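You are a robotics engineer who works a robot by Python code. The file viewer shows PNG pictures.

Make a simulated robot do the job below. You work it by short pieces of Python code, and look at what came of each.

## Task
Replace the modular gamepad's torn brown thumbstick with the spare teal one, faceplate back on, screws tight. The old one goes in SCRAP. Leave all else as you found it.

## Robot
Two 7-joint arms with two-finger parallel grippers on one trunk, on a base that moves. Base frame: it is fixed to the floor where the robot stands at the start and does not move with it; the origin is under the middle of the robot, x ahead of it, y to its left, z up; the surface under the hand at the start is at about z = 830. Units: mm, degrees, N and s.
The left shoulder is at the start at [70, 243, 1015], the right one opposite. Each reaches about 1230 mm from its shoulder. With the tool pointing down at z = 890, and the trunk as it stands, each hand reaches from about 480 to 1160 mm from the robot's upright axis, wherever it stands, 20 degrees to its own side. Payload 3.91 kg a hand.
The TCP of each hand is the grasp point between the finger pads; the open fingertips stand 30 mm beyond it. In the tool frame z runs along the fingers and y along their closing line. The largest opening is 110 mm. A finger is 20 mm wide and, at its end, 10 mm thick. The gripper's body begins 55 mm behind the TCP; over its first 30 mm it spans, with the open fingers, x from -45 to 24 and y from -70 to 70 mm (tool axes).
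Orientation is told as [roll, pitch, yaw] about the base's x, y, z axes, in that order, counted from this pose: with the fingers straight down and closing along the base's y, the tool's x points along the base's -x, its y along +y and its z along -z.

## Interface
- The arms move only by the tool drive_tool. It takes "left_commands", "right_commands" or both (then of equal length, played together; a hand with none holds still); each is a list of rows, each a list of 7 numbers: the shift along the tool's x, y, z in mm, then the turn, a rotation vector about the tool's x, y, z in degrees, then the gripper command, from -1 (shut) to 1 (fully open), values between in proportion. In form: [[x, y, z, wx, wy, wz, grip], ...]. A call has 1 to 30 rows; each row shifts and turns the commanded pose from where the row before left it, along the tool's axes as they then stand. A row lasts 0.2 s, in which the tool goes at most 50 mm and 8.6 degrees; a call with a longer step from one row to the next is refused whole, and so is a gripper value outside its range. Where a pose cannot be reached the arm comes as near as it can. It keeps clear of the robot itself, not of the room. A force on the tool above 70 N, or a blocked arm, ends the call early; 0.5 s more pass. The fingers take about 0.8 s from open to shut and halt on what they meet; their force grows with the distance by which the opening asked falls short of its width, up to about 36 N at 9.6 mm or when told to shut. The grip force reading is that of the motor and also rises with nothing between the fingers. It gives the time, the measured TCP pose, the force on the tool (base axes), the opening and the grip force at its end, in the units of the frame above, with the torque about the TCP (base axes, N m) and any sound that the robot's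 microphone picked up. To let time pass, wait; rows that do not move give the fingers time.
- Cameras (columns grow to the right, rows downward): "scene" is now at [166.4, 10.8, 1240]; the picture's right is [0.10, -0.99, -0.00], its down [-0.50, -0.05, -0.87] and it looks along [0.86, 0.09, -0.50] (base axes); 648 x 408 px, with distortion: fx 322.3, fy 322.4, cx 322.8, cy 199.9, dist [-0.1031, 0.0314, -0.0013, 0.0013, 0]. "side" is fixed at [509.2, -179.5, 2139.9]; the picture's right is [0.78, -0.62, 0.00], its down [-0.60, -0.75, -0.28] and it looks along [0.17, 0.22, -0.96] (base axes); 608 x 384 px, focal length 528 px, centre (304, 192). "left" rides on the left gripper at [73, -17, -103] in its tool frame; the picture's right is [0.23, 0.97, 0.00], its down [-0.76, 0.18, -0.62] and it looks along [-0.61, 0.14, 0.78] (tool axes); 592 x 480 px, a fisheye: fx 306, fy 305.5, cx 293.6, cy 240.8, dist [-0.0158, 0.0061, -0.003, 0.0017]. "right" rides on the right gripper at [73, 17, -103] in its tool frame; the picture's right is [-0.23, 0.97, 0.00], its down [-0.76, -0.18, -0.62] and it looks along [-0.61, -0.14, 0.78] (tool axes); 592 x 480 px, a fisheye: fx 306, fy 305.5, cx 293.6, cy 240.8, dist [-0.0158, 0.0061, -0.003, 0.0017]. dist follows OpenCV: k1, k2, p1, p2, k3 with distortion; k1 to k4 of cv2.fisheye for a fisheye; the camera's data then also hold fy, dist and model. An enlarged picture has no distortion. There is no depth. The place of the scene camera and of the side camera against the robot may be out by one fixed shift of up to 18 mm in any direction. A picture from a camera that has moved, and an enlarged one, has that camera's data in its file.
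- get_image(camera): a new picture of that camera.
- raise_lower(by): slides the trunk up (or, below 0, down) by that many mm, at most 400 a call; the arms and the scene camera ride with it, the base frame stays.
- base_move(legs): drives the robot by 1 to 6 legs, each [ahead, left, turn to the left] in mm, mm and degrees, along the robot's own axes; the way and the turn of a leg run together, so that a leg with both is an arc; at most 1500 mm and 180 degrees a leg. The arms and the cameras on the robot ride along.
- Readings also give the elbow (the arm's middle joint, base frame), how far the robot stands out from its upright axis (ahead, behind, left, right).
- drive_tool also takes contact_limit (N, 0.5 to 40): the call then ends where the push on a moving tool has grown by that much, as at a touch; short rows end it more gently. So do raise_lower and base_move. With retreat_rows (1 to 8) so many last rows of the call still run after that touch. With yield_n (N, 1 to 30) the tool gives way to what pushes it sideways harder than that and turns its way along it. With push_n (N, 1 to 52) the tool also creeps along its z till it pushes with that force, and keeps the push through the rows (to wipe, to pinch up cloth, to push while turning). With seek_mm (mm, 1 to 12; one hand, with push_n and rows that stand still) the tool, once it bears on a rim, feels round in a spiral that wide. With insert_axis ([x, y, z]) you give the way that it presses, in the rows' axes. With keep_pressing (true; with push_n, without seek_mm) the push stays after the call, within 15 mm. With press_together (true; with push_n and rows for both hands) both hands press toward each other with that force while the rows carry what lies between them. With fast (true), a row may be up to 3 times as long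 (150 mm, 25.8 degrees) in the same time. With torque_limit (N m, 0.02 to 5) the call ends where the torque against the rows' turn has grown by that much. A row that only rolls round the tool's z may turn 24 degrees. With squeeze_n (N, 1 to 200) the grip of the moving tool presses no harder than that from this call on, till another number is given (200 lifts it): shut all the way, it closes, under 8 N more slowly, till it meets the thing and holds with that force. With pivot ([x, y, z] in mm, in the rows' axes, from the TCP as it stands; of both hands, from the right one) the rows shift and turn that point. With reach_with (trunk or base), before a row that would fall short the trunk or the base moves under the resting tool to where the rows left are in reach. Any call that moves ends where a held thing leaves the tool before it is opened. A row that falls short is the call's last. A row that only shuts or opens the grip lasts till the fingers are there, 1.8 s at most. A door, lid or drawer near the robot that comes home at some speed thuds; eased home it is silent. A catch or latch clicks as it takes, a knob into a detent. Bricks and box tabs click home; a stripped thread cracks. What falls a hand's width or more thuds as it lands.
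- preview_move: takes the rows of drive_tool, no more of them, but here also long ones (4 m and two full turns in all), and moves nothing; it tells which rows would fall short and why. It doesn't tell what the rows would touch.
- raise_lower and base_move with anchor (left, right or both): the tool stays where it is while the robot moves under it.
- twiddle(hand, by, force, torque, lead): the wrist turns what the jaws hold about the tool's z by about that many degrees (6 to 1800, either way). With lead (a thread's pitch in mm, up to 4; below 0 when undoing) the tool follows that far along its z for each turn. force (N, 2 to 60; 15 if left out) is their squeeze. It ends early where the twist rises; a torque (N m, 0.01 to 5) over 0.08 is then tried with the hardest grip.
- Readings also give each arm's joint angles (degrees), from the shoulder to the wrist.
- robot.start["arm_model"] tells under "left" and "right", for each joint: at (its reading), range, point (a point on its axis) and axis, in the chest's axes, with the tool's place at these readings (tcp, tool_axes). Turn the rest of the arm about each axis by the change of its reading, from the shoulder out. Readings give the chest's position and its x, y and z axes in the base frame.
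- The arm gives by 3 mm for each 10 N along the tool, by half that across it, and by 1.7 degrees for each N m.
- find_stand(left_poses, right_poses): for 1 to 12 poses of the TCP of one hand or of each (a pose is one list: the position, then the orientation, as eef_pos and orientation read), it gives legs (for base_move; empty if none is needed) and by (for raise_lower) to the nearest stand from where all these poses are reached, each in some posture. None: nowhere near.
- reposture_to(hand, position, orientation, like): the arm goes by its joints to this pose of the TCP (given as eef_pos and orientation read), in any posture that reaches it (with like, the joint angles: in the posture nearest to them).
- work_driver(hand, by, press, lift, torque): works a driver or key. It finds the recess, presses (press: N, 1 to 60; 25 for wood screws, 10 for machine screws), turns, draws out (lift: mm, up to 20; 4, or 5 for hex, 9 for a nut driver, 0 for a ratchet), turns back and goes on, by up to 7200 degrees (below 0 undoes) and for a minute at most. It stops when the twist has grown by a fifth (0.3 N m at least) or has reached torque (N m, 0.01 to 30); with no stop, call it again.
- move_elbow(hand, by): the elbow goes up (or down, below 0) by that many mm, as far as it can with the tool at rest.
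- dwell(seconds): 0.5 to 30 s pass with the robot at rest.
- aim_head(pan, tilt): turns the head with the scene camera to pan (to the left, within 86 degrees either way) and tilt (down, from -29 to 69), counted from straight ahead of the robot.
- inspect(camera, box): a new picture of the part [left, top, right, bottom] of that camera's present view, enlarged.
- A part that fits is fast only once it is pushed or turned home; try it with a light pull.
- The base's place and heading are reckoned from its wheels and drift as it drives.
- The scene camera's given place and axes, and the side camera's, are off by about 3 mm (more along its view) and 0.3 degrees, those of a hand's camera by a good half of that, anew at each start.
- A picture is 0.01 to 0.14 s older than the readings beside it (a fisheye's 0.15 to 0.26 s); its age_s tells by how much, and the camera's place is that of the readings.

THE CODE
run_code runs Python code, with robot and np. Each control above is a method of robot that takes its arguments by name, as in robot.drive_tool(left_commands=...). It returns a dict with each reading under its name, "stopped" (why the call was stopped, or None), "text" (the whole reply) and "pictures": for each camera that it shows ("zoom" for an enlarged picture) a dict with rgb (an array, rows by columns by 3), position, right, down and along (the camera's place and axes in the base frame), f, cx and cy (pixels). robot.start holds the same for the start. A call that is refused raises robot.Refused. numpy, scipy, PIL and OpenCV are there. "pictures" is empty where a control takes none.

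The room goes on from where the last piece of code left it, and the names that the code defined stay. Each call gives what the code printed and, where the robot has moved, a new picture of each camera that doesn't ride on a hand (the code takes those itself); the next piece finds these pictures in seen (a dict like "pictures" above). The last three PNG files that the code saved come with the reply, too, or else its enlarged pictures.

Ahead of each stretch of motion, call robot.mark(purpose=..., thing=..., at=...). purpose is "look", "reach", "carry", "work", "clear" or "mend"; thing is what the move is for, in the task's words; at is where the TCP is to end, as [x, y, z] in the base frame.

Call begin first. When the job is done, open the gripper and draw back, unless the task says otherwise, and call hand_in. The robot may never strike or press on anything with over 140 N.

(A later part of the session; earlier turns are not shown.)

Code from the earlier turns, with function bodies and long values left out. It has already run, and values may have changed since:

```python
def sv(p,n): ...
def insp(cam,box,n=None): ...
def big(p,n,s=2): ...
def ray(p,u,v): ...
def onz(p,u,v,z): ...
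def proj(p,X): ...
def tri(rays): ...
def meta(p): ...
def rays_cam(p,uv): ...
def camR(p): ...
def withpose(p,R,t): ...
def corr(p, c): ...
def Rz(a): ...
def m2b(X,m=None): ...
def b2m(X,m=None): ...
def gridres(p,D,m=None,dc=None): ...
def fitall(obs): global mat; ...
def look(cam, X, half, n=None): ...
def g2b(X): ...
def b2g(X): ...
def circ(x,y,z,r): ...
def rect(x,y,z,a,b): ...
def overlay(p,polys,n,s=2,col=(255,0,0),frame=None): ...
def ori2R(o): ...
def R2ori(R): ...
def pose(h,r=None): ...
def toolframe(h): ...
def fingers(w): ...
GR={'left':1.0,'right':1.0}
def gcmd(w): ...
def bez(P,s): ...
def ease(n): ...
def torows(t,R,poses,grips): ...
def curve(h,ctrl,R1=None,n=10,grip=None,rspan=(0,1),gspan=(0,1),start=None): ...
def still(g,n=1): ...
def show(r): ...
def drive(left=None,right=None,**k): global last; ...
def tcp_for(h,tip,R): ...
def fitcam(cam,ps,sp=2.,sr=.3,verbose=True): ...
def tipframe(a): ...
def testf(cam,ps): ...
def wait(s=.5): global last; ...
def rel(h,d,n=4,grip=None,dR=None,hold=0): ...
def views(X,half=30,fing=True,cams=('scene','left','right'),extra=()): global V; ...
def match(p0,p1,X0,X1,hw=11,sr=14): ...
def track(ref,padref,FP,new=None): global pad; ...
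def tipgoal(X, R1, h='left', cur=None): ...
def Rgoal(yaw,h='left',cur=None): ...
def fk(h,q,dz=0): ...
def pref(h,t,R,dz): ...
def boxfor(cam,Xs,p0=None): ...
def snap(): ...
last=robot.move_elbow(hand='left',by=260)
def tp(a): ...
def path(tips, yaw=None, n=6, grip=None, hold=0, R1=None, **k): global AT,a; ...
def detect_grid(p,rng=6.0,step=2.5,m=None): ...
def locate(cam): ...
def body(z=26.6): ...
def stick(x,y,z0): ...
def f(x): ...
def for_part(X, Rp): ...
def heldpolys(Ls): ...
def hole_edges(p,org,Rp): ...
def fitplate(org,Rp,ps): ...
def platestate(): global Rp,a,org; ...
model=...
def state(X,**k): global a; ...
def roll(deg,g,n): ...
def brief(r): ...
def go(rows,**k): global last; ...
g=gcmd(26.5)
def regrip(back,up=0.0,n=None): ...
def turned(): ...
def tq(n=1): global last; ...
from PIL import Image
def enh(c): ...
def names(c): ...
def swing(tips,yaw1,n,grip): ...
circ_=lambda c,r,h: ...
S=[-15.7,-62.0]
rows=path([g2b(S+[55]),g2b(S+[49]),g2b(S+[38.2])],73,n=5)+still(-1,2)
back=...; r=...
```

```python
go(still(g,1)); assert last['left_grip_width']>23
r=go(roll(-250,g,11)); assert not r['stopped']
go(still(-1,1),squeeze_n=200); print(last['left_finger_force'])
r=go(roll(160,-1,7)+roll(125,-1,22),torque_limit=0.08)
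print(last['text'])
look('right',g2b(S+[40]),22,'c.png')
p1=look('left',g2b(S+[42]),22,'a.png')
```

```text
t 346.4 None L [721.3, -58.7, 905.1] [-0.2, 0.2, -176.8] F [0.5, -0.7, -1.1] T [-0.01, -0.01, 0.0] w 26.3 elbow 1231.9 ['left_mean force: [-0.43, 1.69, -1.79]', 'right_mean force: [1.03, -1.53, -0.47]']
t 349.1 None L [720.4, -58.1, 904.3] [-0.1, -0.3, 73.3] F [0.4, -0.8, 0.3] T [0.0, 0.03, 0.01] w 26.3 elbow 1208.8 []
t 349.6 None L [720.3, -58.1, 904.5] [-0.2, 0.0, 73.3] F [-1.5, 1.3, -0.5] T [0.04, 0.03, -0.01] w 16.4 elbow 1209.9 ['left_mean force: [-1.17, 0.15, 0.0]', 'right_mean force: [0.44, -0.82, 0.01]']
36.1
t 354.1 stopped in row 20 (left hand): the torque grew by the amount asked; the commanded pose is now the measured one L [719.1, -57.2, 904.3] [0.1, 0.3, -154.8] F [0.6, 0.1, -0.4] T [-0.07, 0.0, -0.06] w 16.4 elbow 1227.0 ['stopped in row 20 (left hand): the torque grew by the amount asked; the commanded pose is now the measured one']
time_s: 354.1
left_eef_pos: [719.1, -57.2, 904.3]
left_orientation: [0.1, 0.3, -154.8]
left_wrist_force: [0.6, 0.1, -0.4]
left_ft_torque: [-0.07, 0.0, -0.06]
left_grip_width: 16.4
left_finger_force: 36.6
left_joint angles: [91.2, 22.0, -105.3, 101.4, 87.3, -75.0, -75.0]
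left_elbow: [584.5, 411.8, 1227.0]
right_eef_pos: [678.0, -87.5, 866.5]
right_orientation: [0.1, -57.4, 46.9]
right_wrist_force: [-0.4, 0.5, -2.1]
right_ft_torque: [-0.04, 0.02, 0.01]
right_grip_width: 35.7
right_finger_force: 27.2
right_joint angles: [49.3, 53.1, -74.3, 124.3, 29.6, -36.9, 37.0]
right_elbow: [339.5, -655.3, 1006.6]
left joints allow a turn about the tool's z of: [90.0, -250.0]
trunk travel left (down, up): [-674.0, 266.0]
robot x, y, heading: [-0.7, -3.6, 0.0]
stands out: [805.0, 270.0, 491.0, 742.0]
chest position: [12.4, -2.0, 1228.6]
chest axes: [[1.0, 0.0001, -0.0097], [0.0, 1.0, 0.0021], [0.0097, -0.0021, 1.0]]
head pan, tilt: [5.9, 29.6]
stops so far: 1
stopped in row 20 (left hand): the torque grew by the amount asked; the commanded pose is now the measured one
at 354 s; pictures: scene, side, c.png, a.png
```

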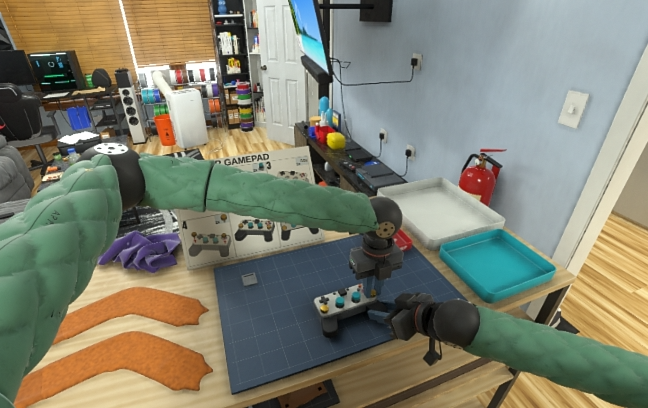

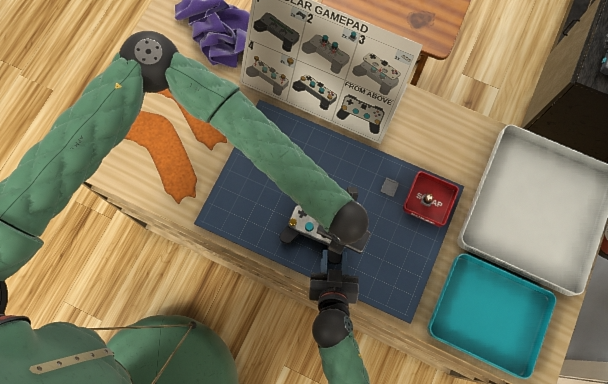

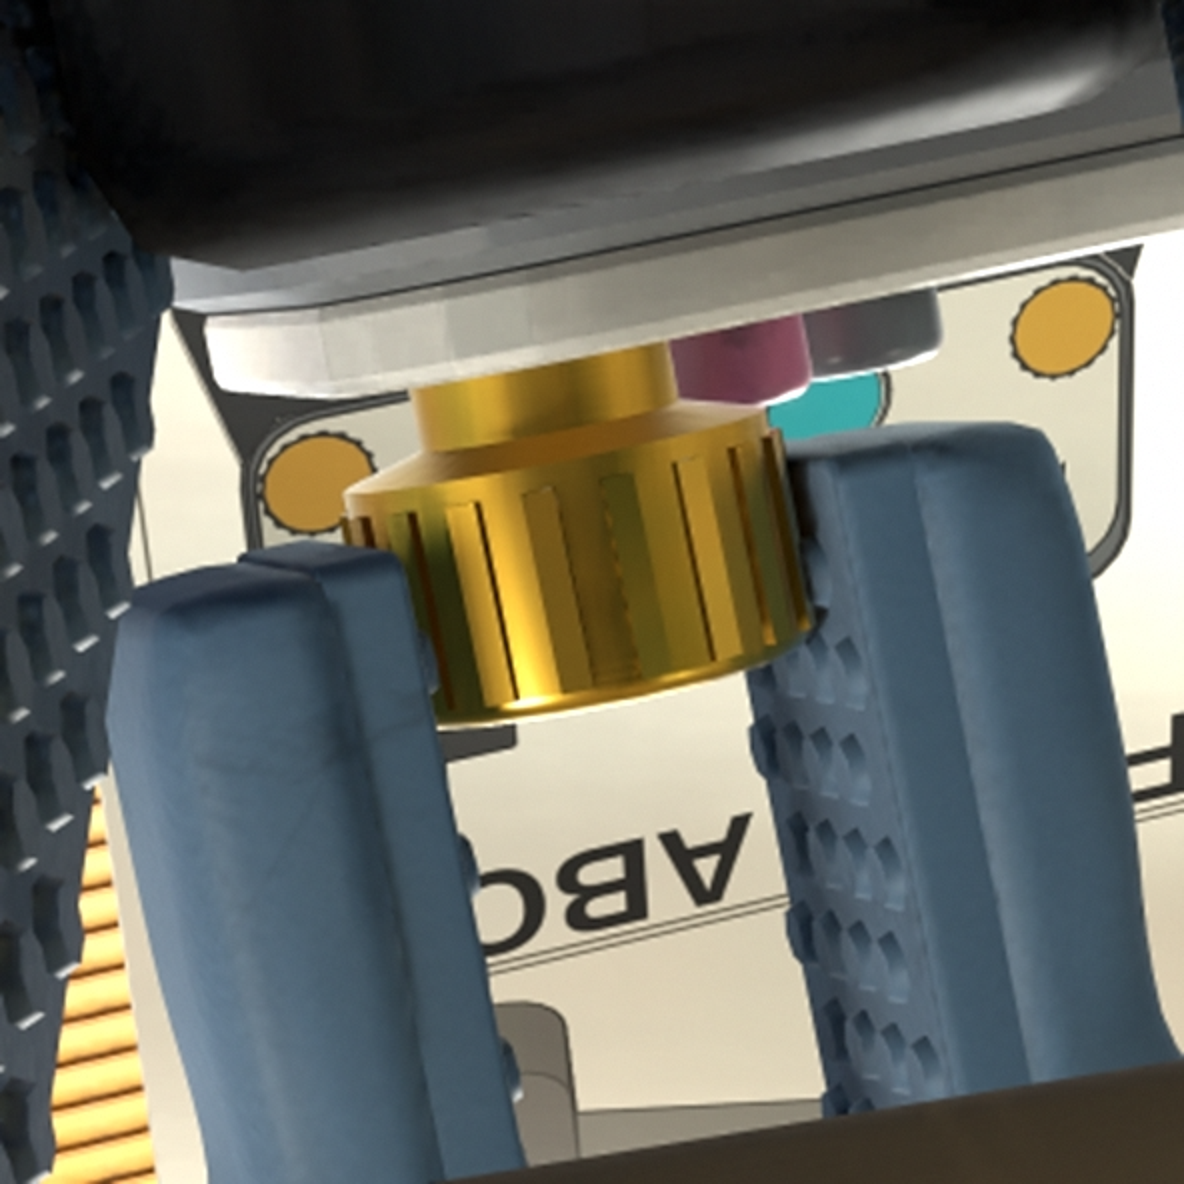

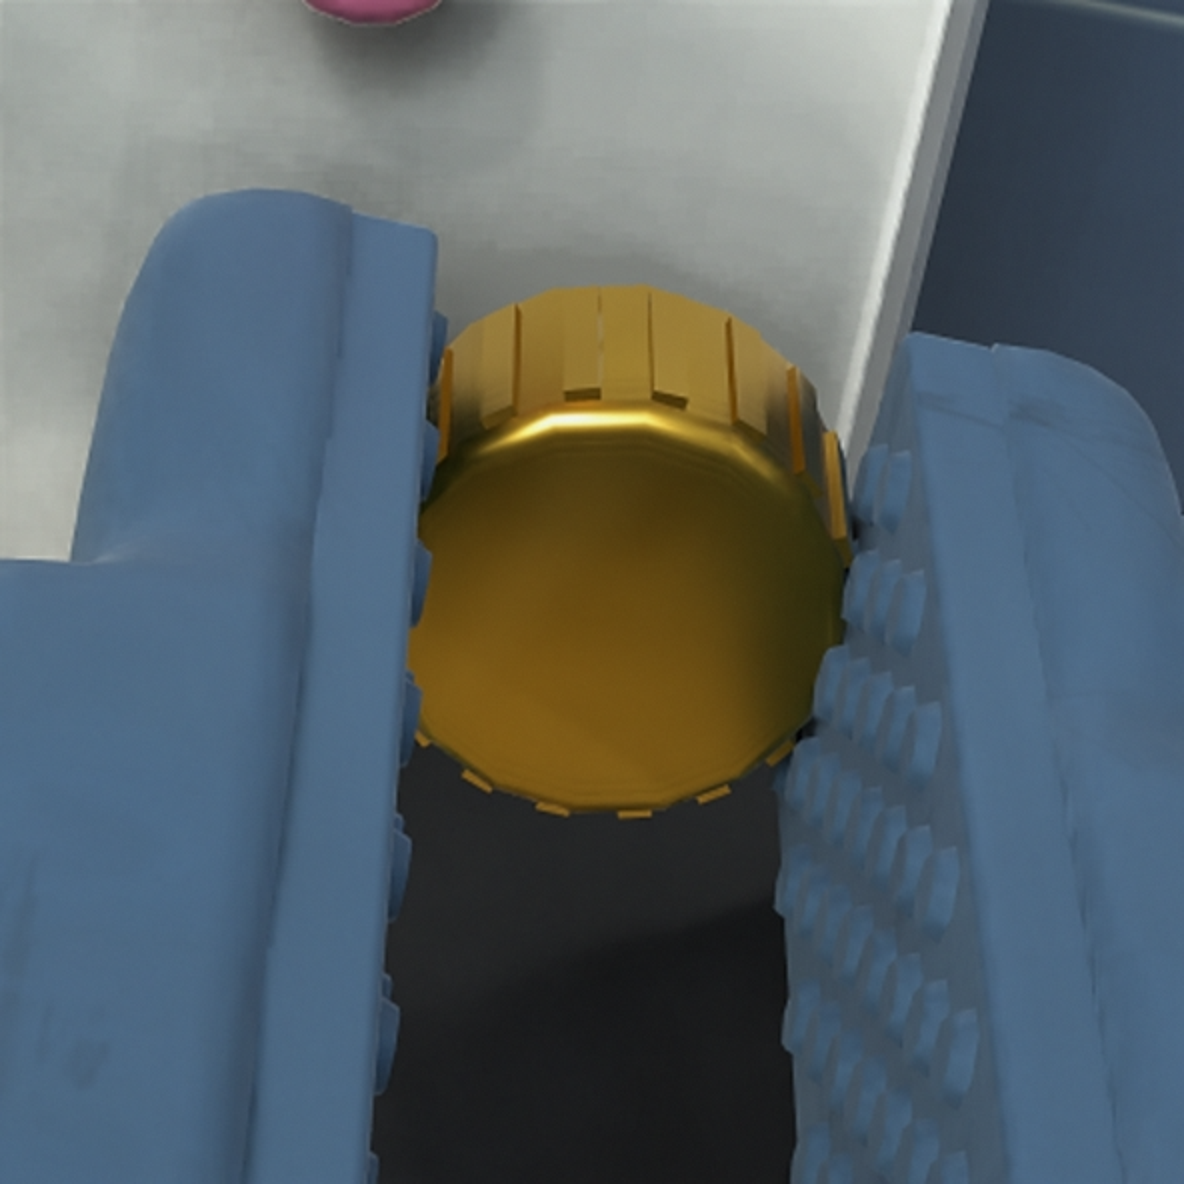

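```python
r=go(roll(36,-1,16),torque_limit=0.22)
print(last['text'])
look('right',g2b(S+[40]),22,'c.png')
p2=look('left',g2b(S+[42]),22,'b.png')
```

```text
t 360.4 None L [721.0, -57.8, 904.9] [-0.2, 0.1, 169.9] F [-0.2, -0.2, 1.8] T [0.05, -0.03, 0.19] w 15.7 elbow 1232.0 []
time_s: 360.4
left_eef_pos: [721.0, -57.8, 904.9]
left_orientation: [-0.2, 0.1, 169.9]
left_wrist_force: [-0.2, -0.2, 1.8]
left_ft_torque: [0.05, -0.03, 0.19]
left_grip_width: 15.7
left_finger_force: 36.2
left_joint angles: [91.6, 21.9, -105.7, 101.3, 87.8, -74.7, -110.5]
left_elbow: [587.9, 408.5, 1232.0]
right_eef_pos: [678.1, -87.4, 866.4]
right_orientation: [0.3, -57.5, 46.6]
right_wrist_force: [0.0, 0.2, -1.9]
right_ft_torque: [-0.05, -0.02, -0.04]
right_grip_width: 35.7
right_finger_force: 27.4
right_joint angles: [49.1, 53.1, -74.1, 124.3, 29.4, -37.0, 37.3]
right_elbow: [344.8, -653.0, 1007.4]
left joints allow a turn about the tool's z of: [60.0, -280.0]
trunk travel left (down, up): [-674.0, 266.0]
robot x, y, heading: [-0.7, -3.6, 0.0]
stands out: [823.0, 270.0, 490.0, 742.0]
chest position: [12.2, -2.0, 1228.5]
chest axes: [[1.0, 0.0, -0.0096], [0.0, 1.0, 0.002], [0.0096, -0.002, 1.0]]
head pan, tilt: [5.9, 29.6]
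stops so far: 1
at 360 s; pictures: scene, side, c.png, b.png
```

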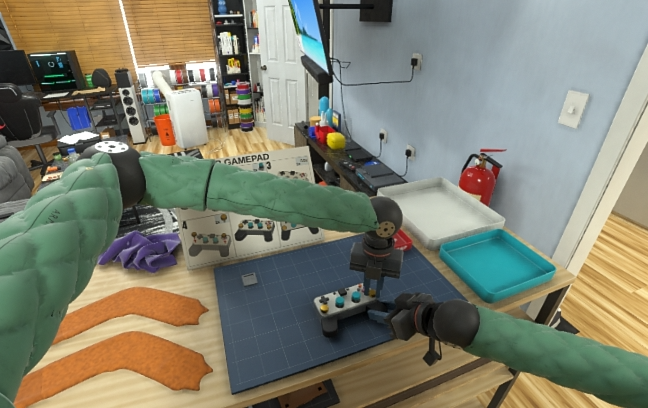

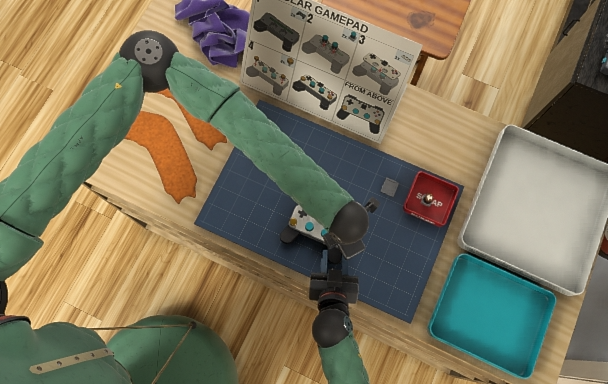

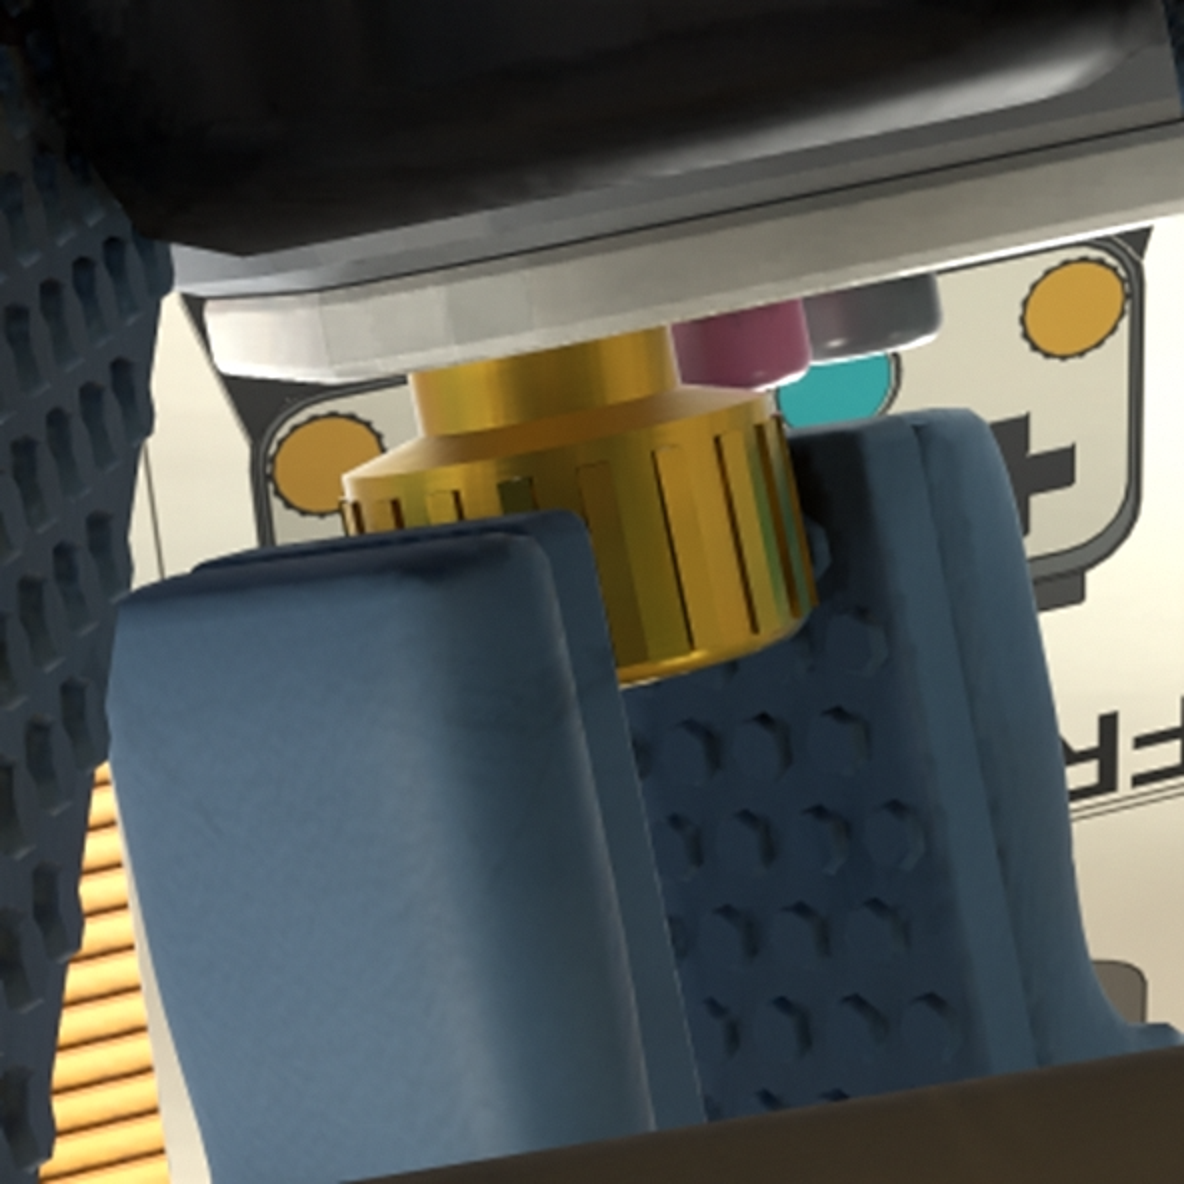

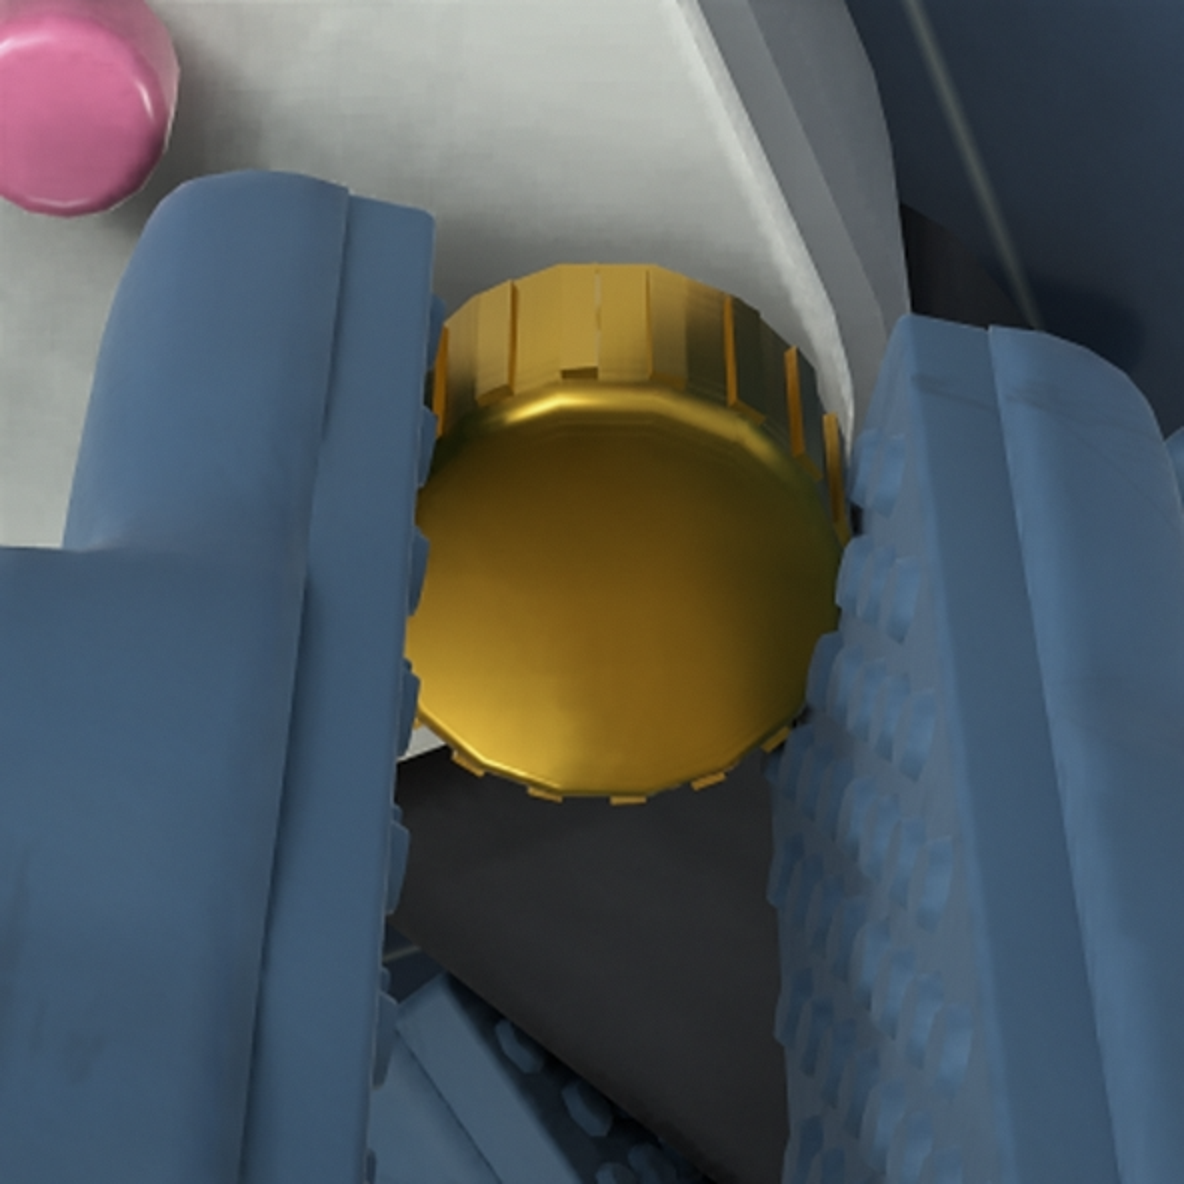

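```python
A=np.array(Image.open('a.png').convert('RGB'));B=np.array(Image.open('b.png').convert('RGB'))
ca=A[265:845,370:890]; cb=B[265-20:845-20,370-4:890-4]
Image.fromarray(np.vstack([ca[:260],cb[:260]])).resize((1300,1300),Image.LANCZOS).save('d.png')
Image.fromarray(np.vstack([enh(ca)[:260],enh(cb)[:260]])).resize((1300,1300),Image.LANCZOS).save('e.png')
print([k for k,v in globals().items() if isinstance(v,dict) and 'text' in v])
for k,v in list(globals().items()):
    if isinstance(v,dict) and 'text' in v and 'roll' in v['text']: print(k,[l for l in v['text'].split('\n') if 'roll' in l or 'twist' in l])
```

```text
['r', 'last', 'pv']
at 360 s; pictures: d.png, e.png
```

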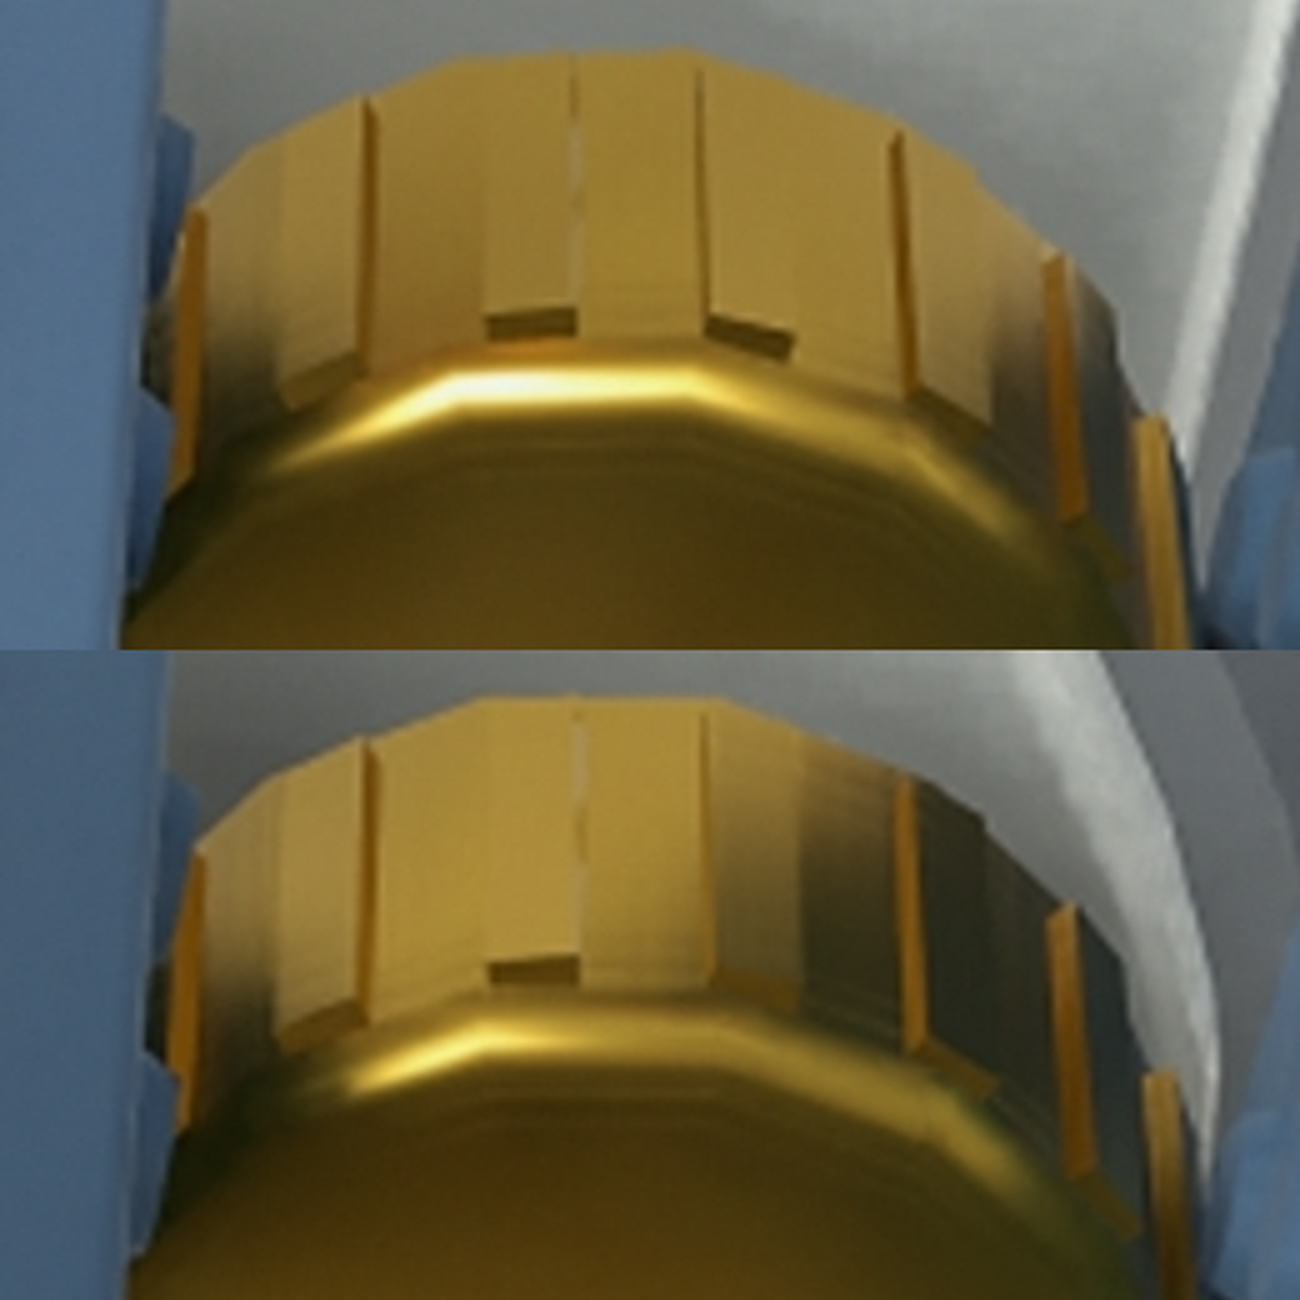

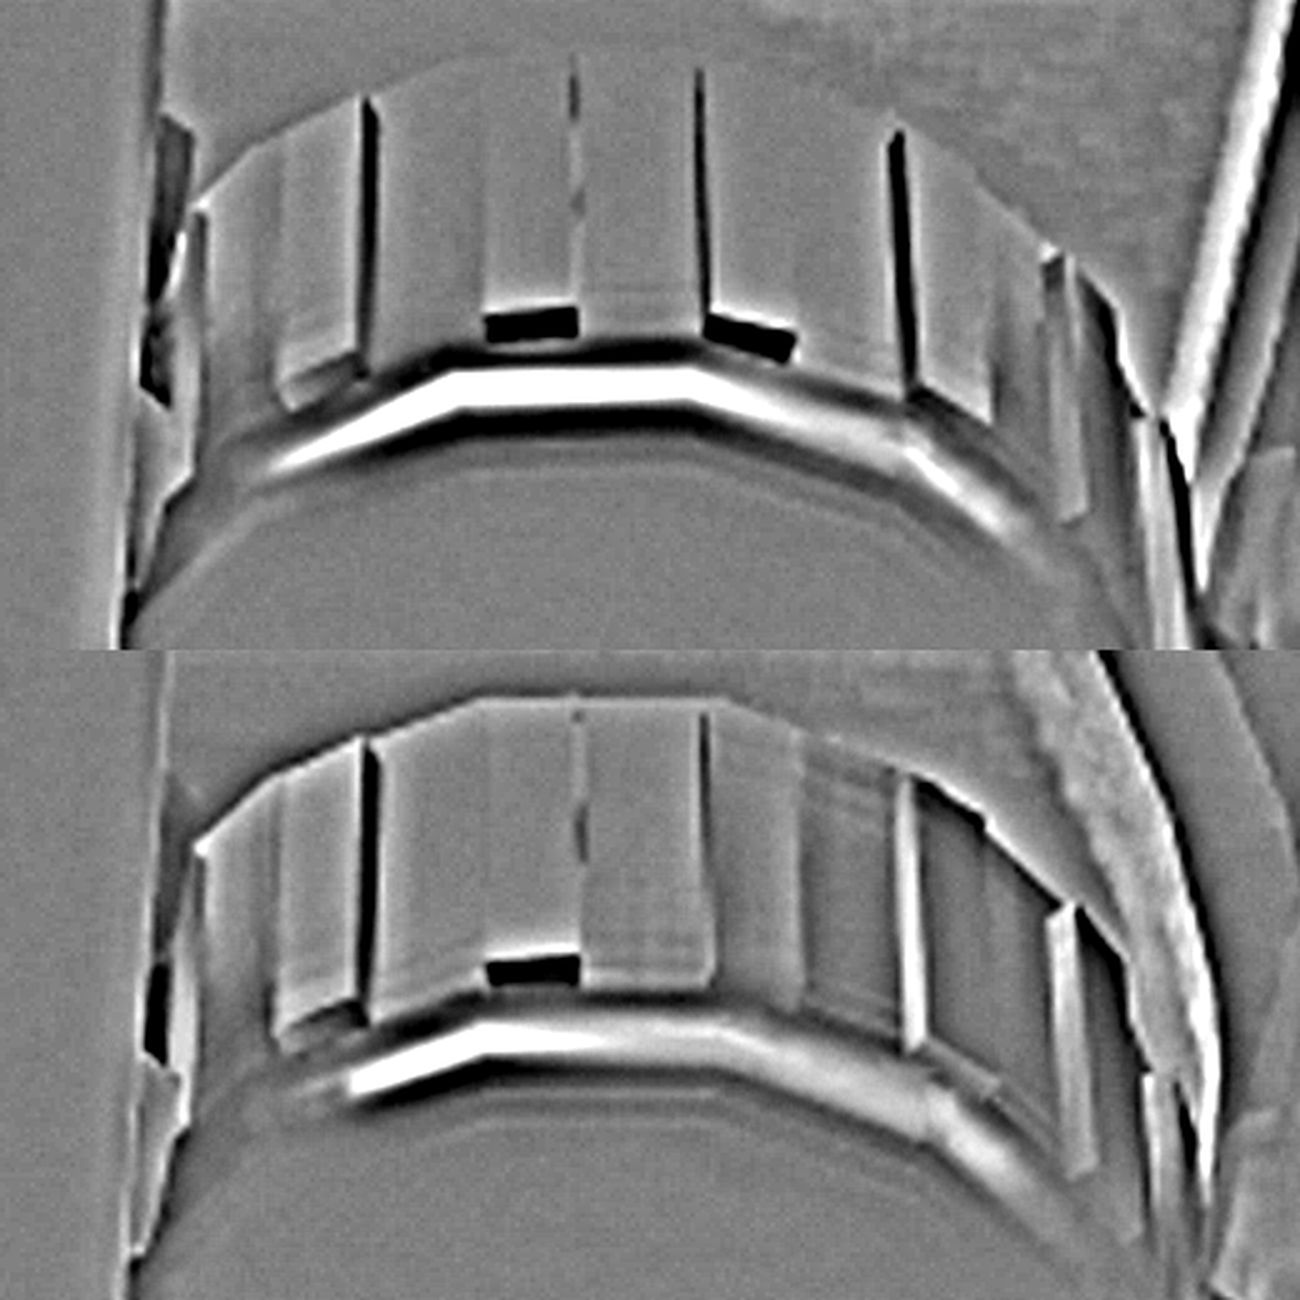

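```python
tl,Rl=pose('left'); tr,Rr=pose('right')
endL=tl+np.array([-70,150,140.]); endR=tr-85*Rr[:,2]+np.array([-10,-25,70.])
GR['left']=g; GR['right']=gcmd(50)
rl=curve('left',[tl+[0,0,90.],tl+[-20,40,140.],endL],None,n=10,grip=gcmd(70),gspan=(0.3,1))
rr=curve('right',[tr-60*Rr[:,2],tr-85*Rr[:,2],endR],None,n=10,grip=gcmd(70),gspan=(0.45,1))
GR['left']=-1; GR['right']=-1
pv=robot.preview_move(left_commands=rl,right_commands=rr); print(pv['text']); print(np.round(rl,1),np.round(rr,1))
if 'every row' in pv['text']:
    robot.mark(purpose='clear',thing='right faceplate screw and gamepad',at=[float(v) for v in endL])
    go(still(g,1)); assert last['left_grip_width']>23
    drive(right=still(gcmd(50),1)); assert last['right_grip_width']>44
    drive(left=rl+still(rl[-1][6],2),right=rr+still(rr[-1][6],2))
    print(last['text'])
    locate('scene')
    look('scene',g2b([0,0,30]),105,'a.png')
    insp_=robot.inspect(camera='side',box=[230,90,480,300])['pictures']['zoom']; Image.fromarray(insp_['rgb']).resize((2*insp_['rgb'].shape[1],2*insp_['rgb'].shape[0]),Image.LANCZOS).save('b.png')
    insp_=robot.inspect(camera='scene',box=[355,210,425,265])['pictures']['zoom']; Image.fromarray(insp_['rgb']).save('c.png')
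```

```text
every row is in reach
[[ -0.1  -0.2 -11.5  -0.    0.   -0.   -0.5]
 [ -1.1  -1.6 -20.4   0.    0.    0.   -0.5]
 [ -3.6  -5.1 -26.5   0.    0.    0.   -0.5]
 [ -8.2 -11.5 -28.3   0.    0.    0.   -0.4]
 [-13.7 -19.4 -24.1   0.    0.    0.   -0.3]
 [-17.2 -24.5 -15.8   0.    0.    0.   -0.1]
 [-17.5 -25.1  -8.4   0.    0.    0.    0. ]
 [-15.4 -22.2  -3.6   0.    0.    0.    0.1]
 [-11.6 -16.8  -1.1   0.    0.    0.    0.2]
 [ -6.5  -9.5  -0.1   0.    0.    0.    0.3]] [[ -0.   -0.   -7.2  -0.   -0.   -0.   -0.1]
 [ -0.1  -0.  -12.8   0.    0.    0.   -0.1]
 [ -0.5  -0.1 -17.    0.    0.    0.   -0.1]
 [ -1.9  -0.4 -19.7   0.    0.    0.   -0.1]
 [ -4.7  -1.  -20.6   0.    0.    0.   -0.1]
 [ -7.8  -1.7 -19.6   0.    0.    0.    0. ]
 [ -9.6  -2.  -17.2   0.    0.    0.    0.1]
 [ -9.3  -2.  -14.    0.    0.    0.    0.2]
 [ -7.5  -1.6 -10.2   0.    0.    0.    0.2]
 [ -4.3  -0.9  -5.6   0.    0.    0.    0.3]]
t 360.9 None L [721.0, -57.8, 905.3] [-0.1, 0.2, 169.4] F [0.5, 0.5, -0.2] T [0.03, 0.01, -0.04] w 26.7 elbow 1232.0 ['left_mean force: [0.36, -0.52, 0.38]', 'right_mean force: [-0.3, 0.76, -1.77]']
t 361.9 stopped: None
  left [720.9, -57.8, 904.8] [-0.1, 0.2, 169.4] F [0.8, -0.5, 0.4] T [0.0, 0.03, -0.01] w 26.7 gf 0.0
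  right [678.4, -87.6, 866.7] [0.5, -57.5, 46.5] F [-0.3, -0.5, 0.5] T [-0.02, -0.01, -0.01] w 49.9 gf 0.1
  | left_mean force: [0.02, 0.12, -0.36]
  | right_mean force: [0.15, 0.06, -0.49]
  | right joints allow a turn about the tool's z of: [210.0, -290.0]
  | stops so far: 1
t 364.4 stopped: None
  left [651.2, 93.2, 1045.4] [-0.2, 0.2, 169.5] F [0.0, -0.2, 0.7] T [-0.01, 0.0, 0.02] w 69.5 gf 0.0
  right [619.3, -164.1, 982.2] [-0.4, -57.5, 47.0] F [0.0, 0.2, -0.2] T [-0.03, 0.04, 0.0] w 69.5 gf 0.0
  | left_mean force: [-0.09, 0.26, -0.41]
  | right_mean force: [0.09, -0.16, -0.23]
  | left joints allow a turn about the tool's z of: [50.0, -300.0]
  | right joints allow a turn about the tool's z of: [200.0, -270.0]
  | stops so far: 1
time_s: 364.4
left_eef_pos: [651.2, 93.2, 1045.4]
left_orientation: [-0.2, 0.2, 169.5]
left_wrist_force: [0.0, -0.2, 0.7]
left_mean force: [-0.09, 0.26, -0.41]
left_ft_torque: [-0.01, 0.0, 0.02]
left_grip_width: 69.5
left_finger_force: 0.0
left_joint angles: [101.3, 40.8, -101.9, 119.5, 94.5, -82.0, -112.9]
left_elbow: [495.2, 566.8, 1307.2]
right_eef_pos: [619.3, -164.1, 982.2]
right_orientation: [-0.4, -57.5, 47.0]
right_wrist_force: [0.0, 0.2, -0.2]
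right_mean force: [0.09, -0.16, -0.23]
right_ft_torque: [-0.03, 0.04, 0.0]
right_grip_width: 69.5
right_finger_force: 0.0
right_joint angles: [55.2, 67.0, -71.1, 136.7, 41.4, -38.1, 35.2]
right_elbow: [276.6, -726.1, 1099.3]
left joints allow a turn about the tool's z of: [50.0, -300.0]
right joints allow a turn about the tool's z of: [200.0, -270.0]
trunk travel left (down, up): [-674.0, 266.0]
robot x, y, heading: [-0.7, -3.6, 0.0]
stands out: [752.0, 270.0, 652.0, 812.0]
chest position: [9.6, -2.0, 1229.3]
chest axes: [[1.0, 0.0, -0.0083], [0.0, 1.0, 0.0013], [0.0083, -0.0013, 1.0]]
head pan, tilt: [5.9, 29.6]
stops so far: 1
scene n 1661 med 0.053 cal [ 5.56  2.41 -3.48 -0.11 -0.1  -0.06]
at 364 s; pictures: scene, side, a.png, b.png, c.png
```

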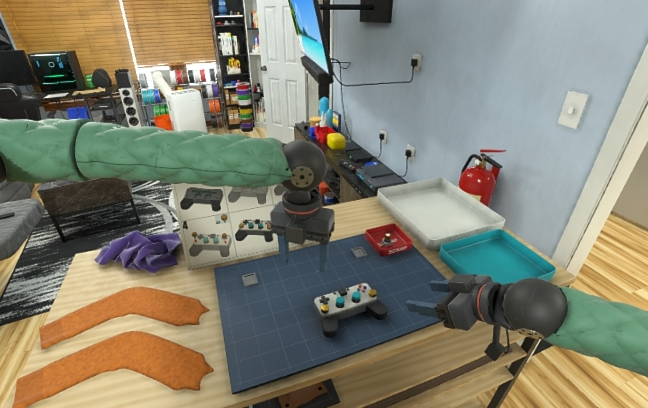

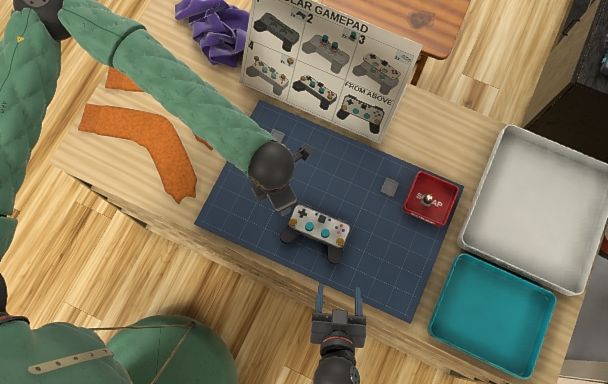

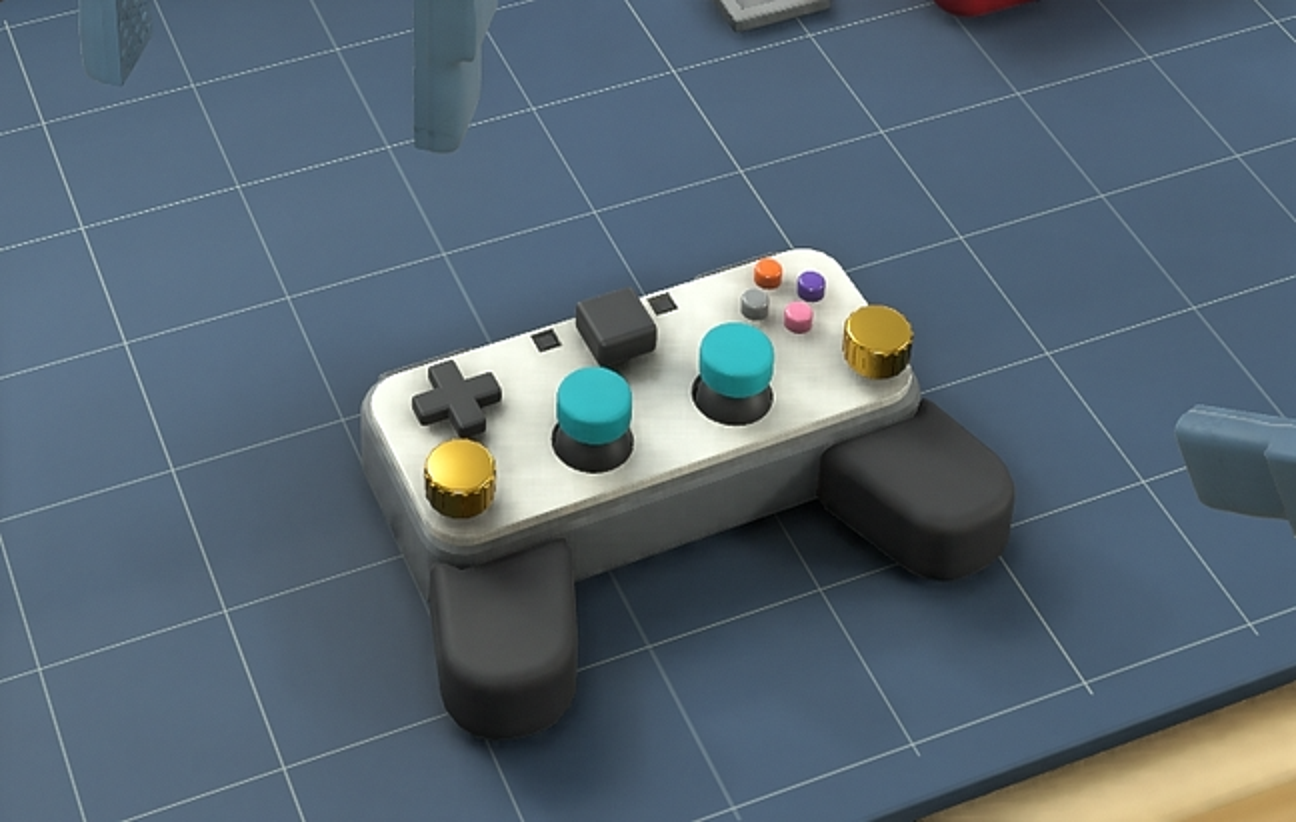

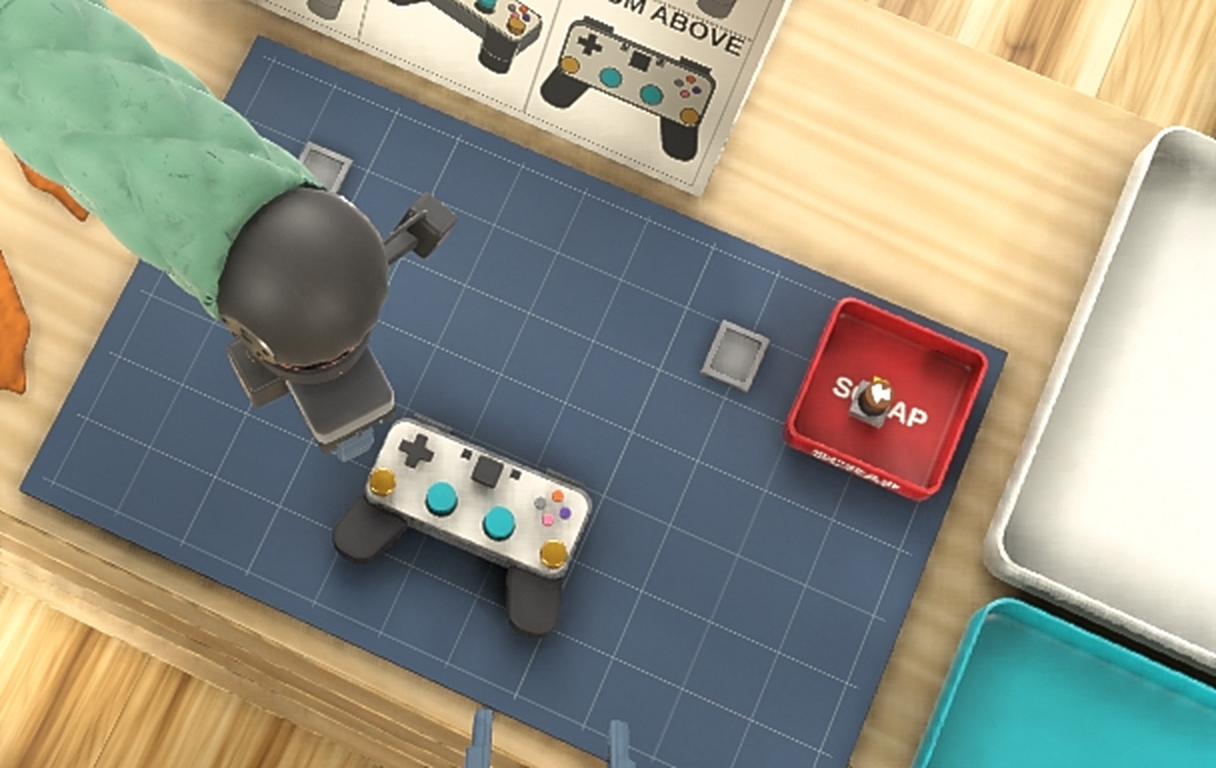

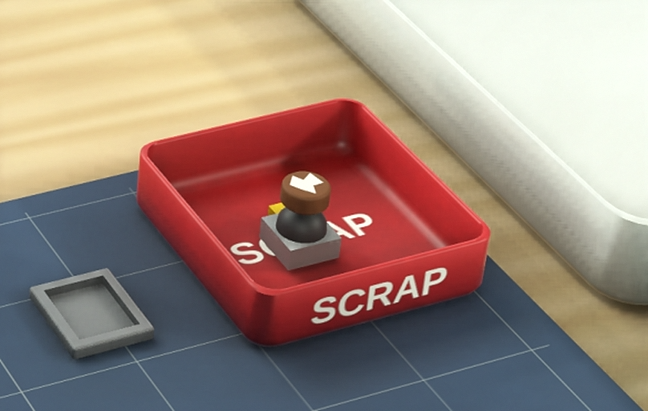

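```python
s0=robot.start['pictures']['side']['rgb']; s1=robot.get_image(camera='side')['pictures']['side']['rgb']
Image.fromarray(np.vstack([s0,s1])).resize((1094,1382),Image.LANCZOS).save('a.png')
q=look('scene',g2b([-5,0,36]),62); overlay(q,model,'b.png')
```

```text
at 364 s; pictures: a.png, b.png
```

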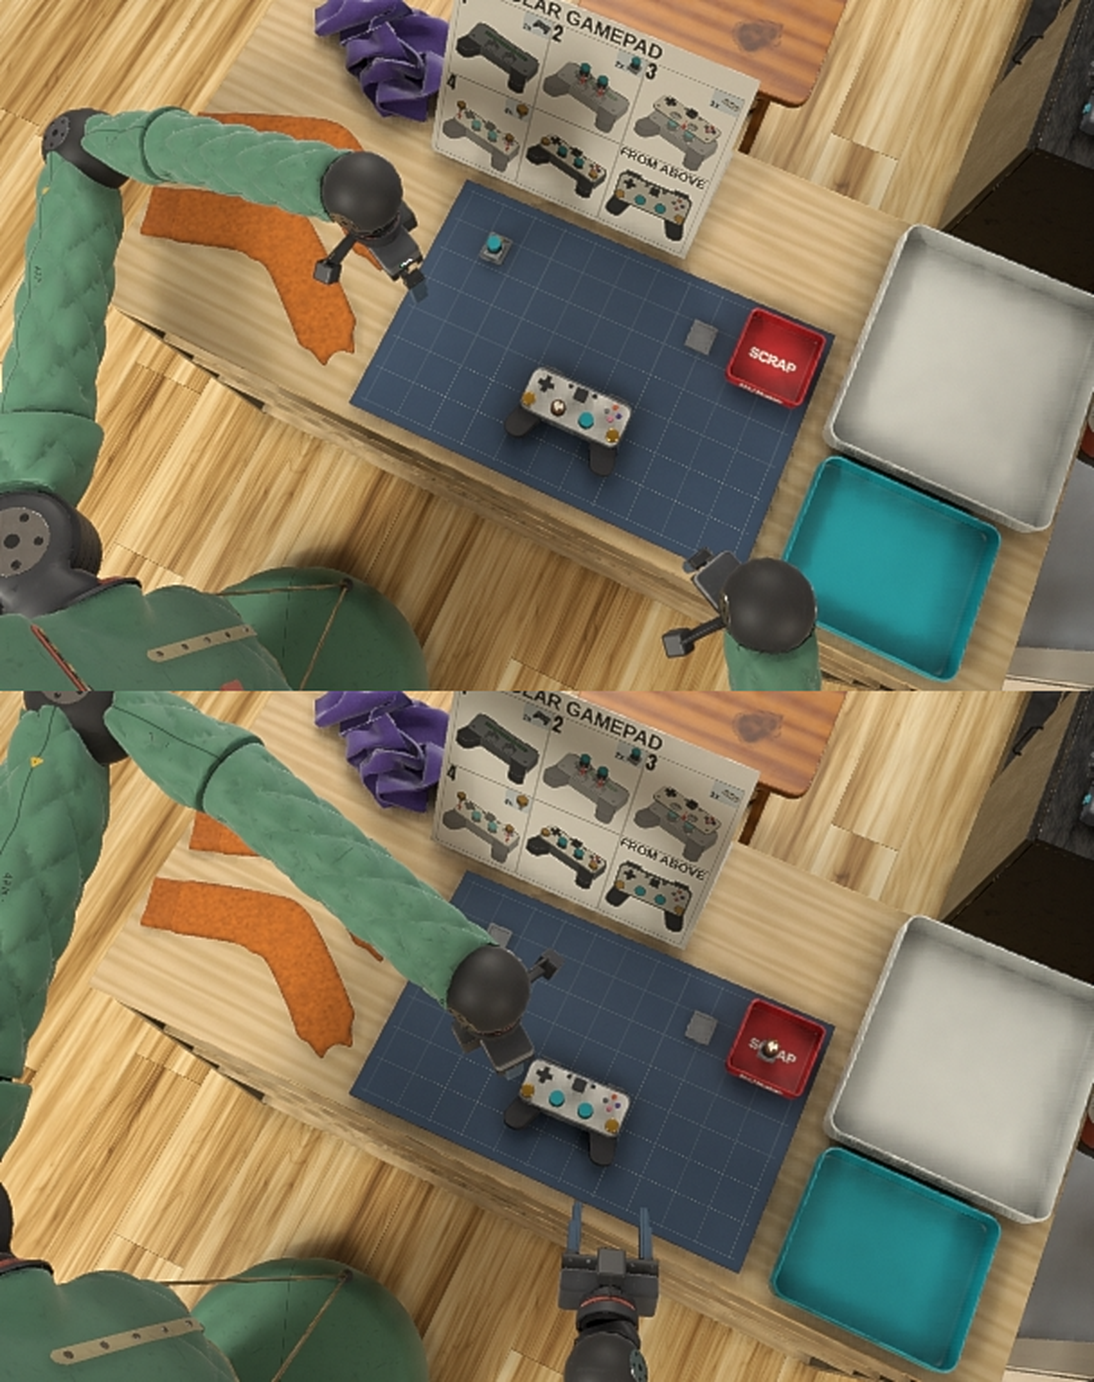

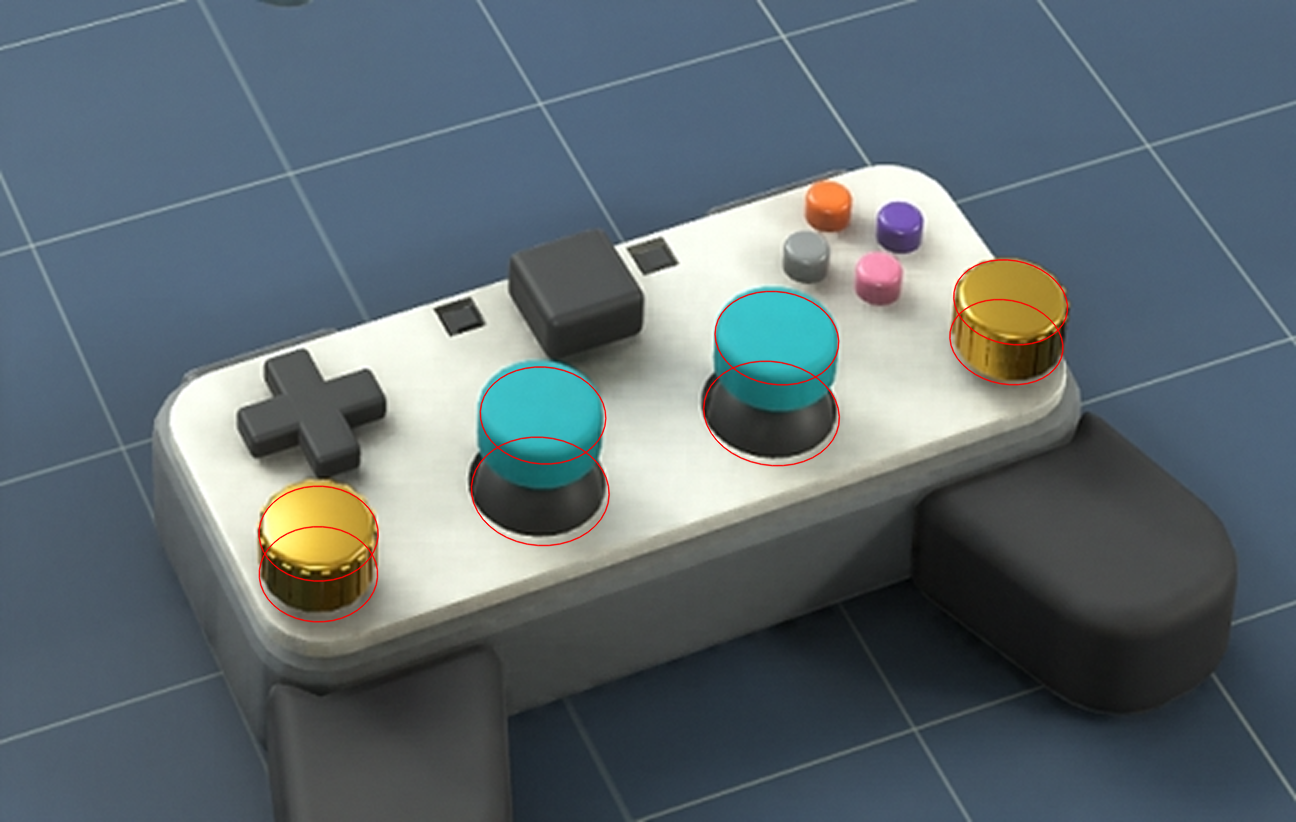

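Request:
hand_in()

```text
Handed in.
```

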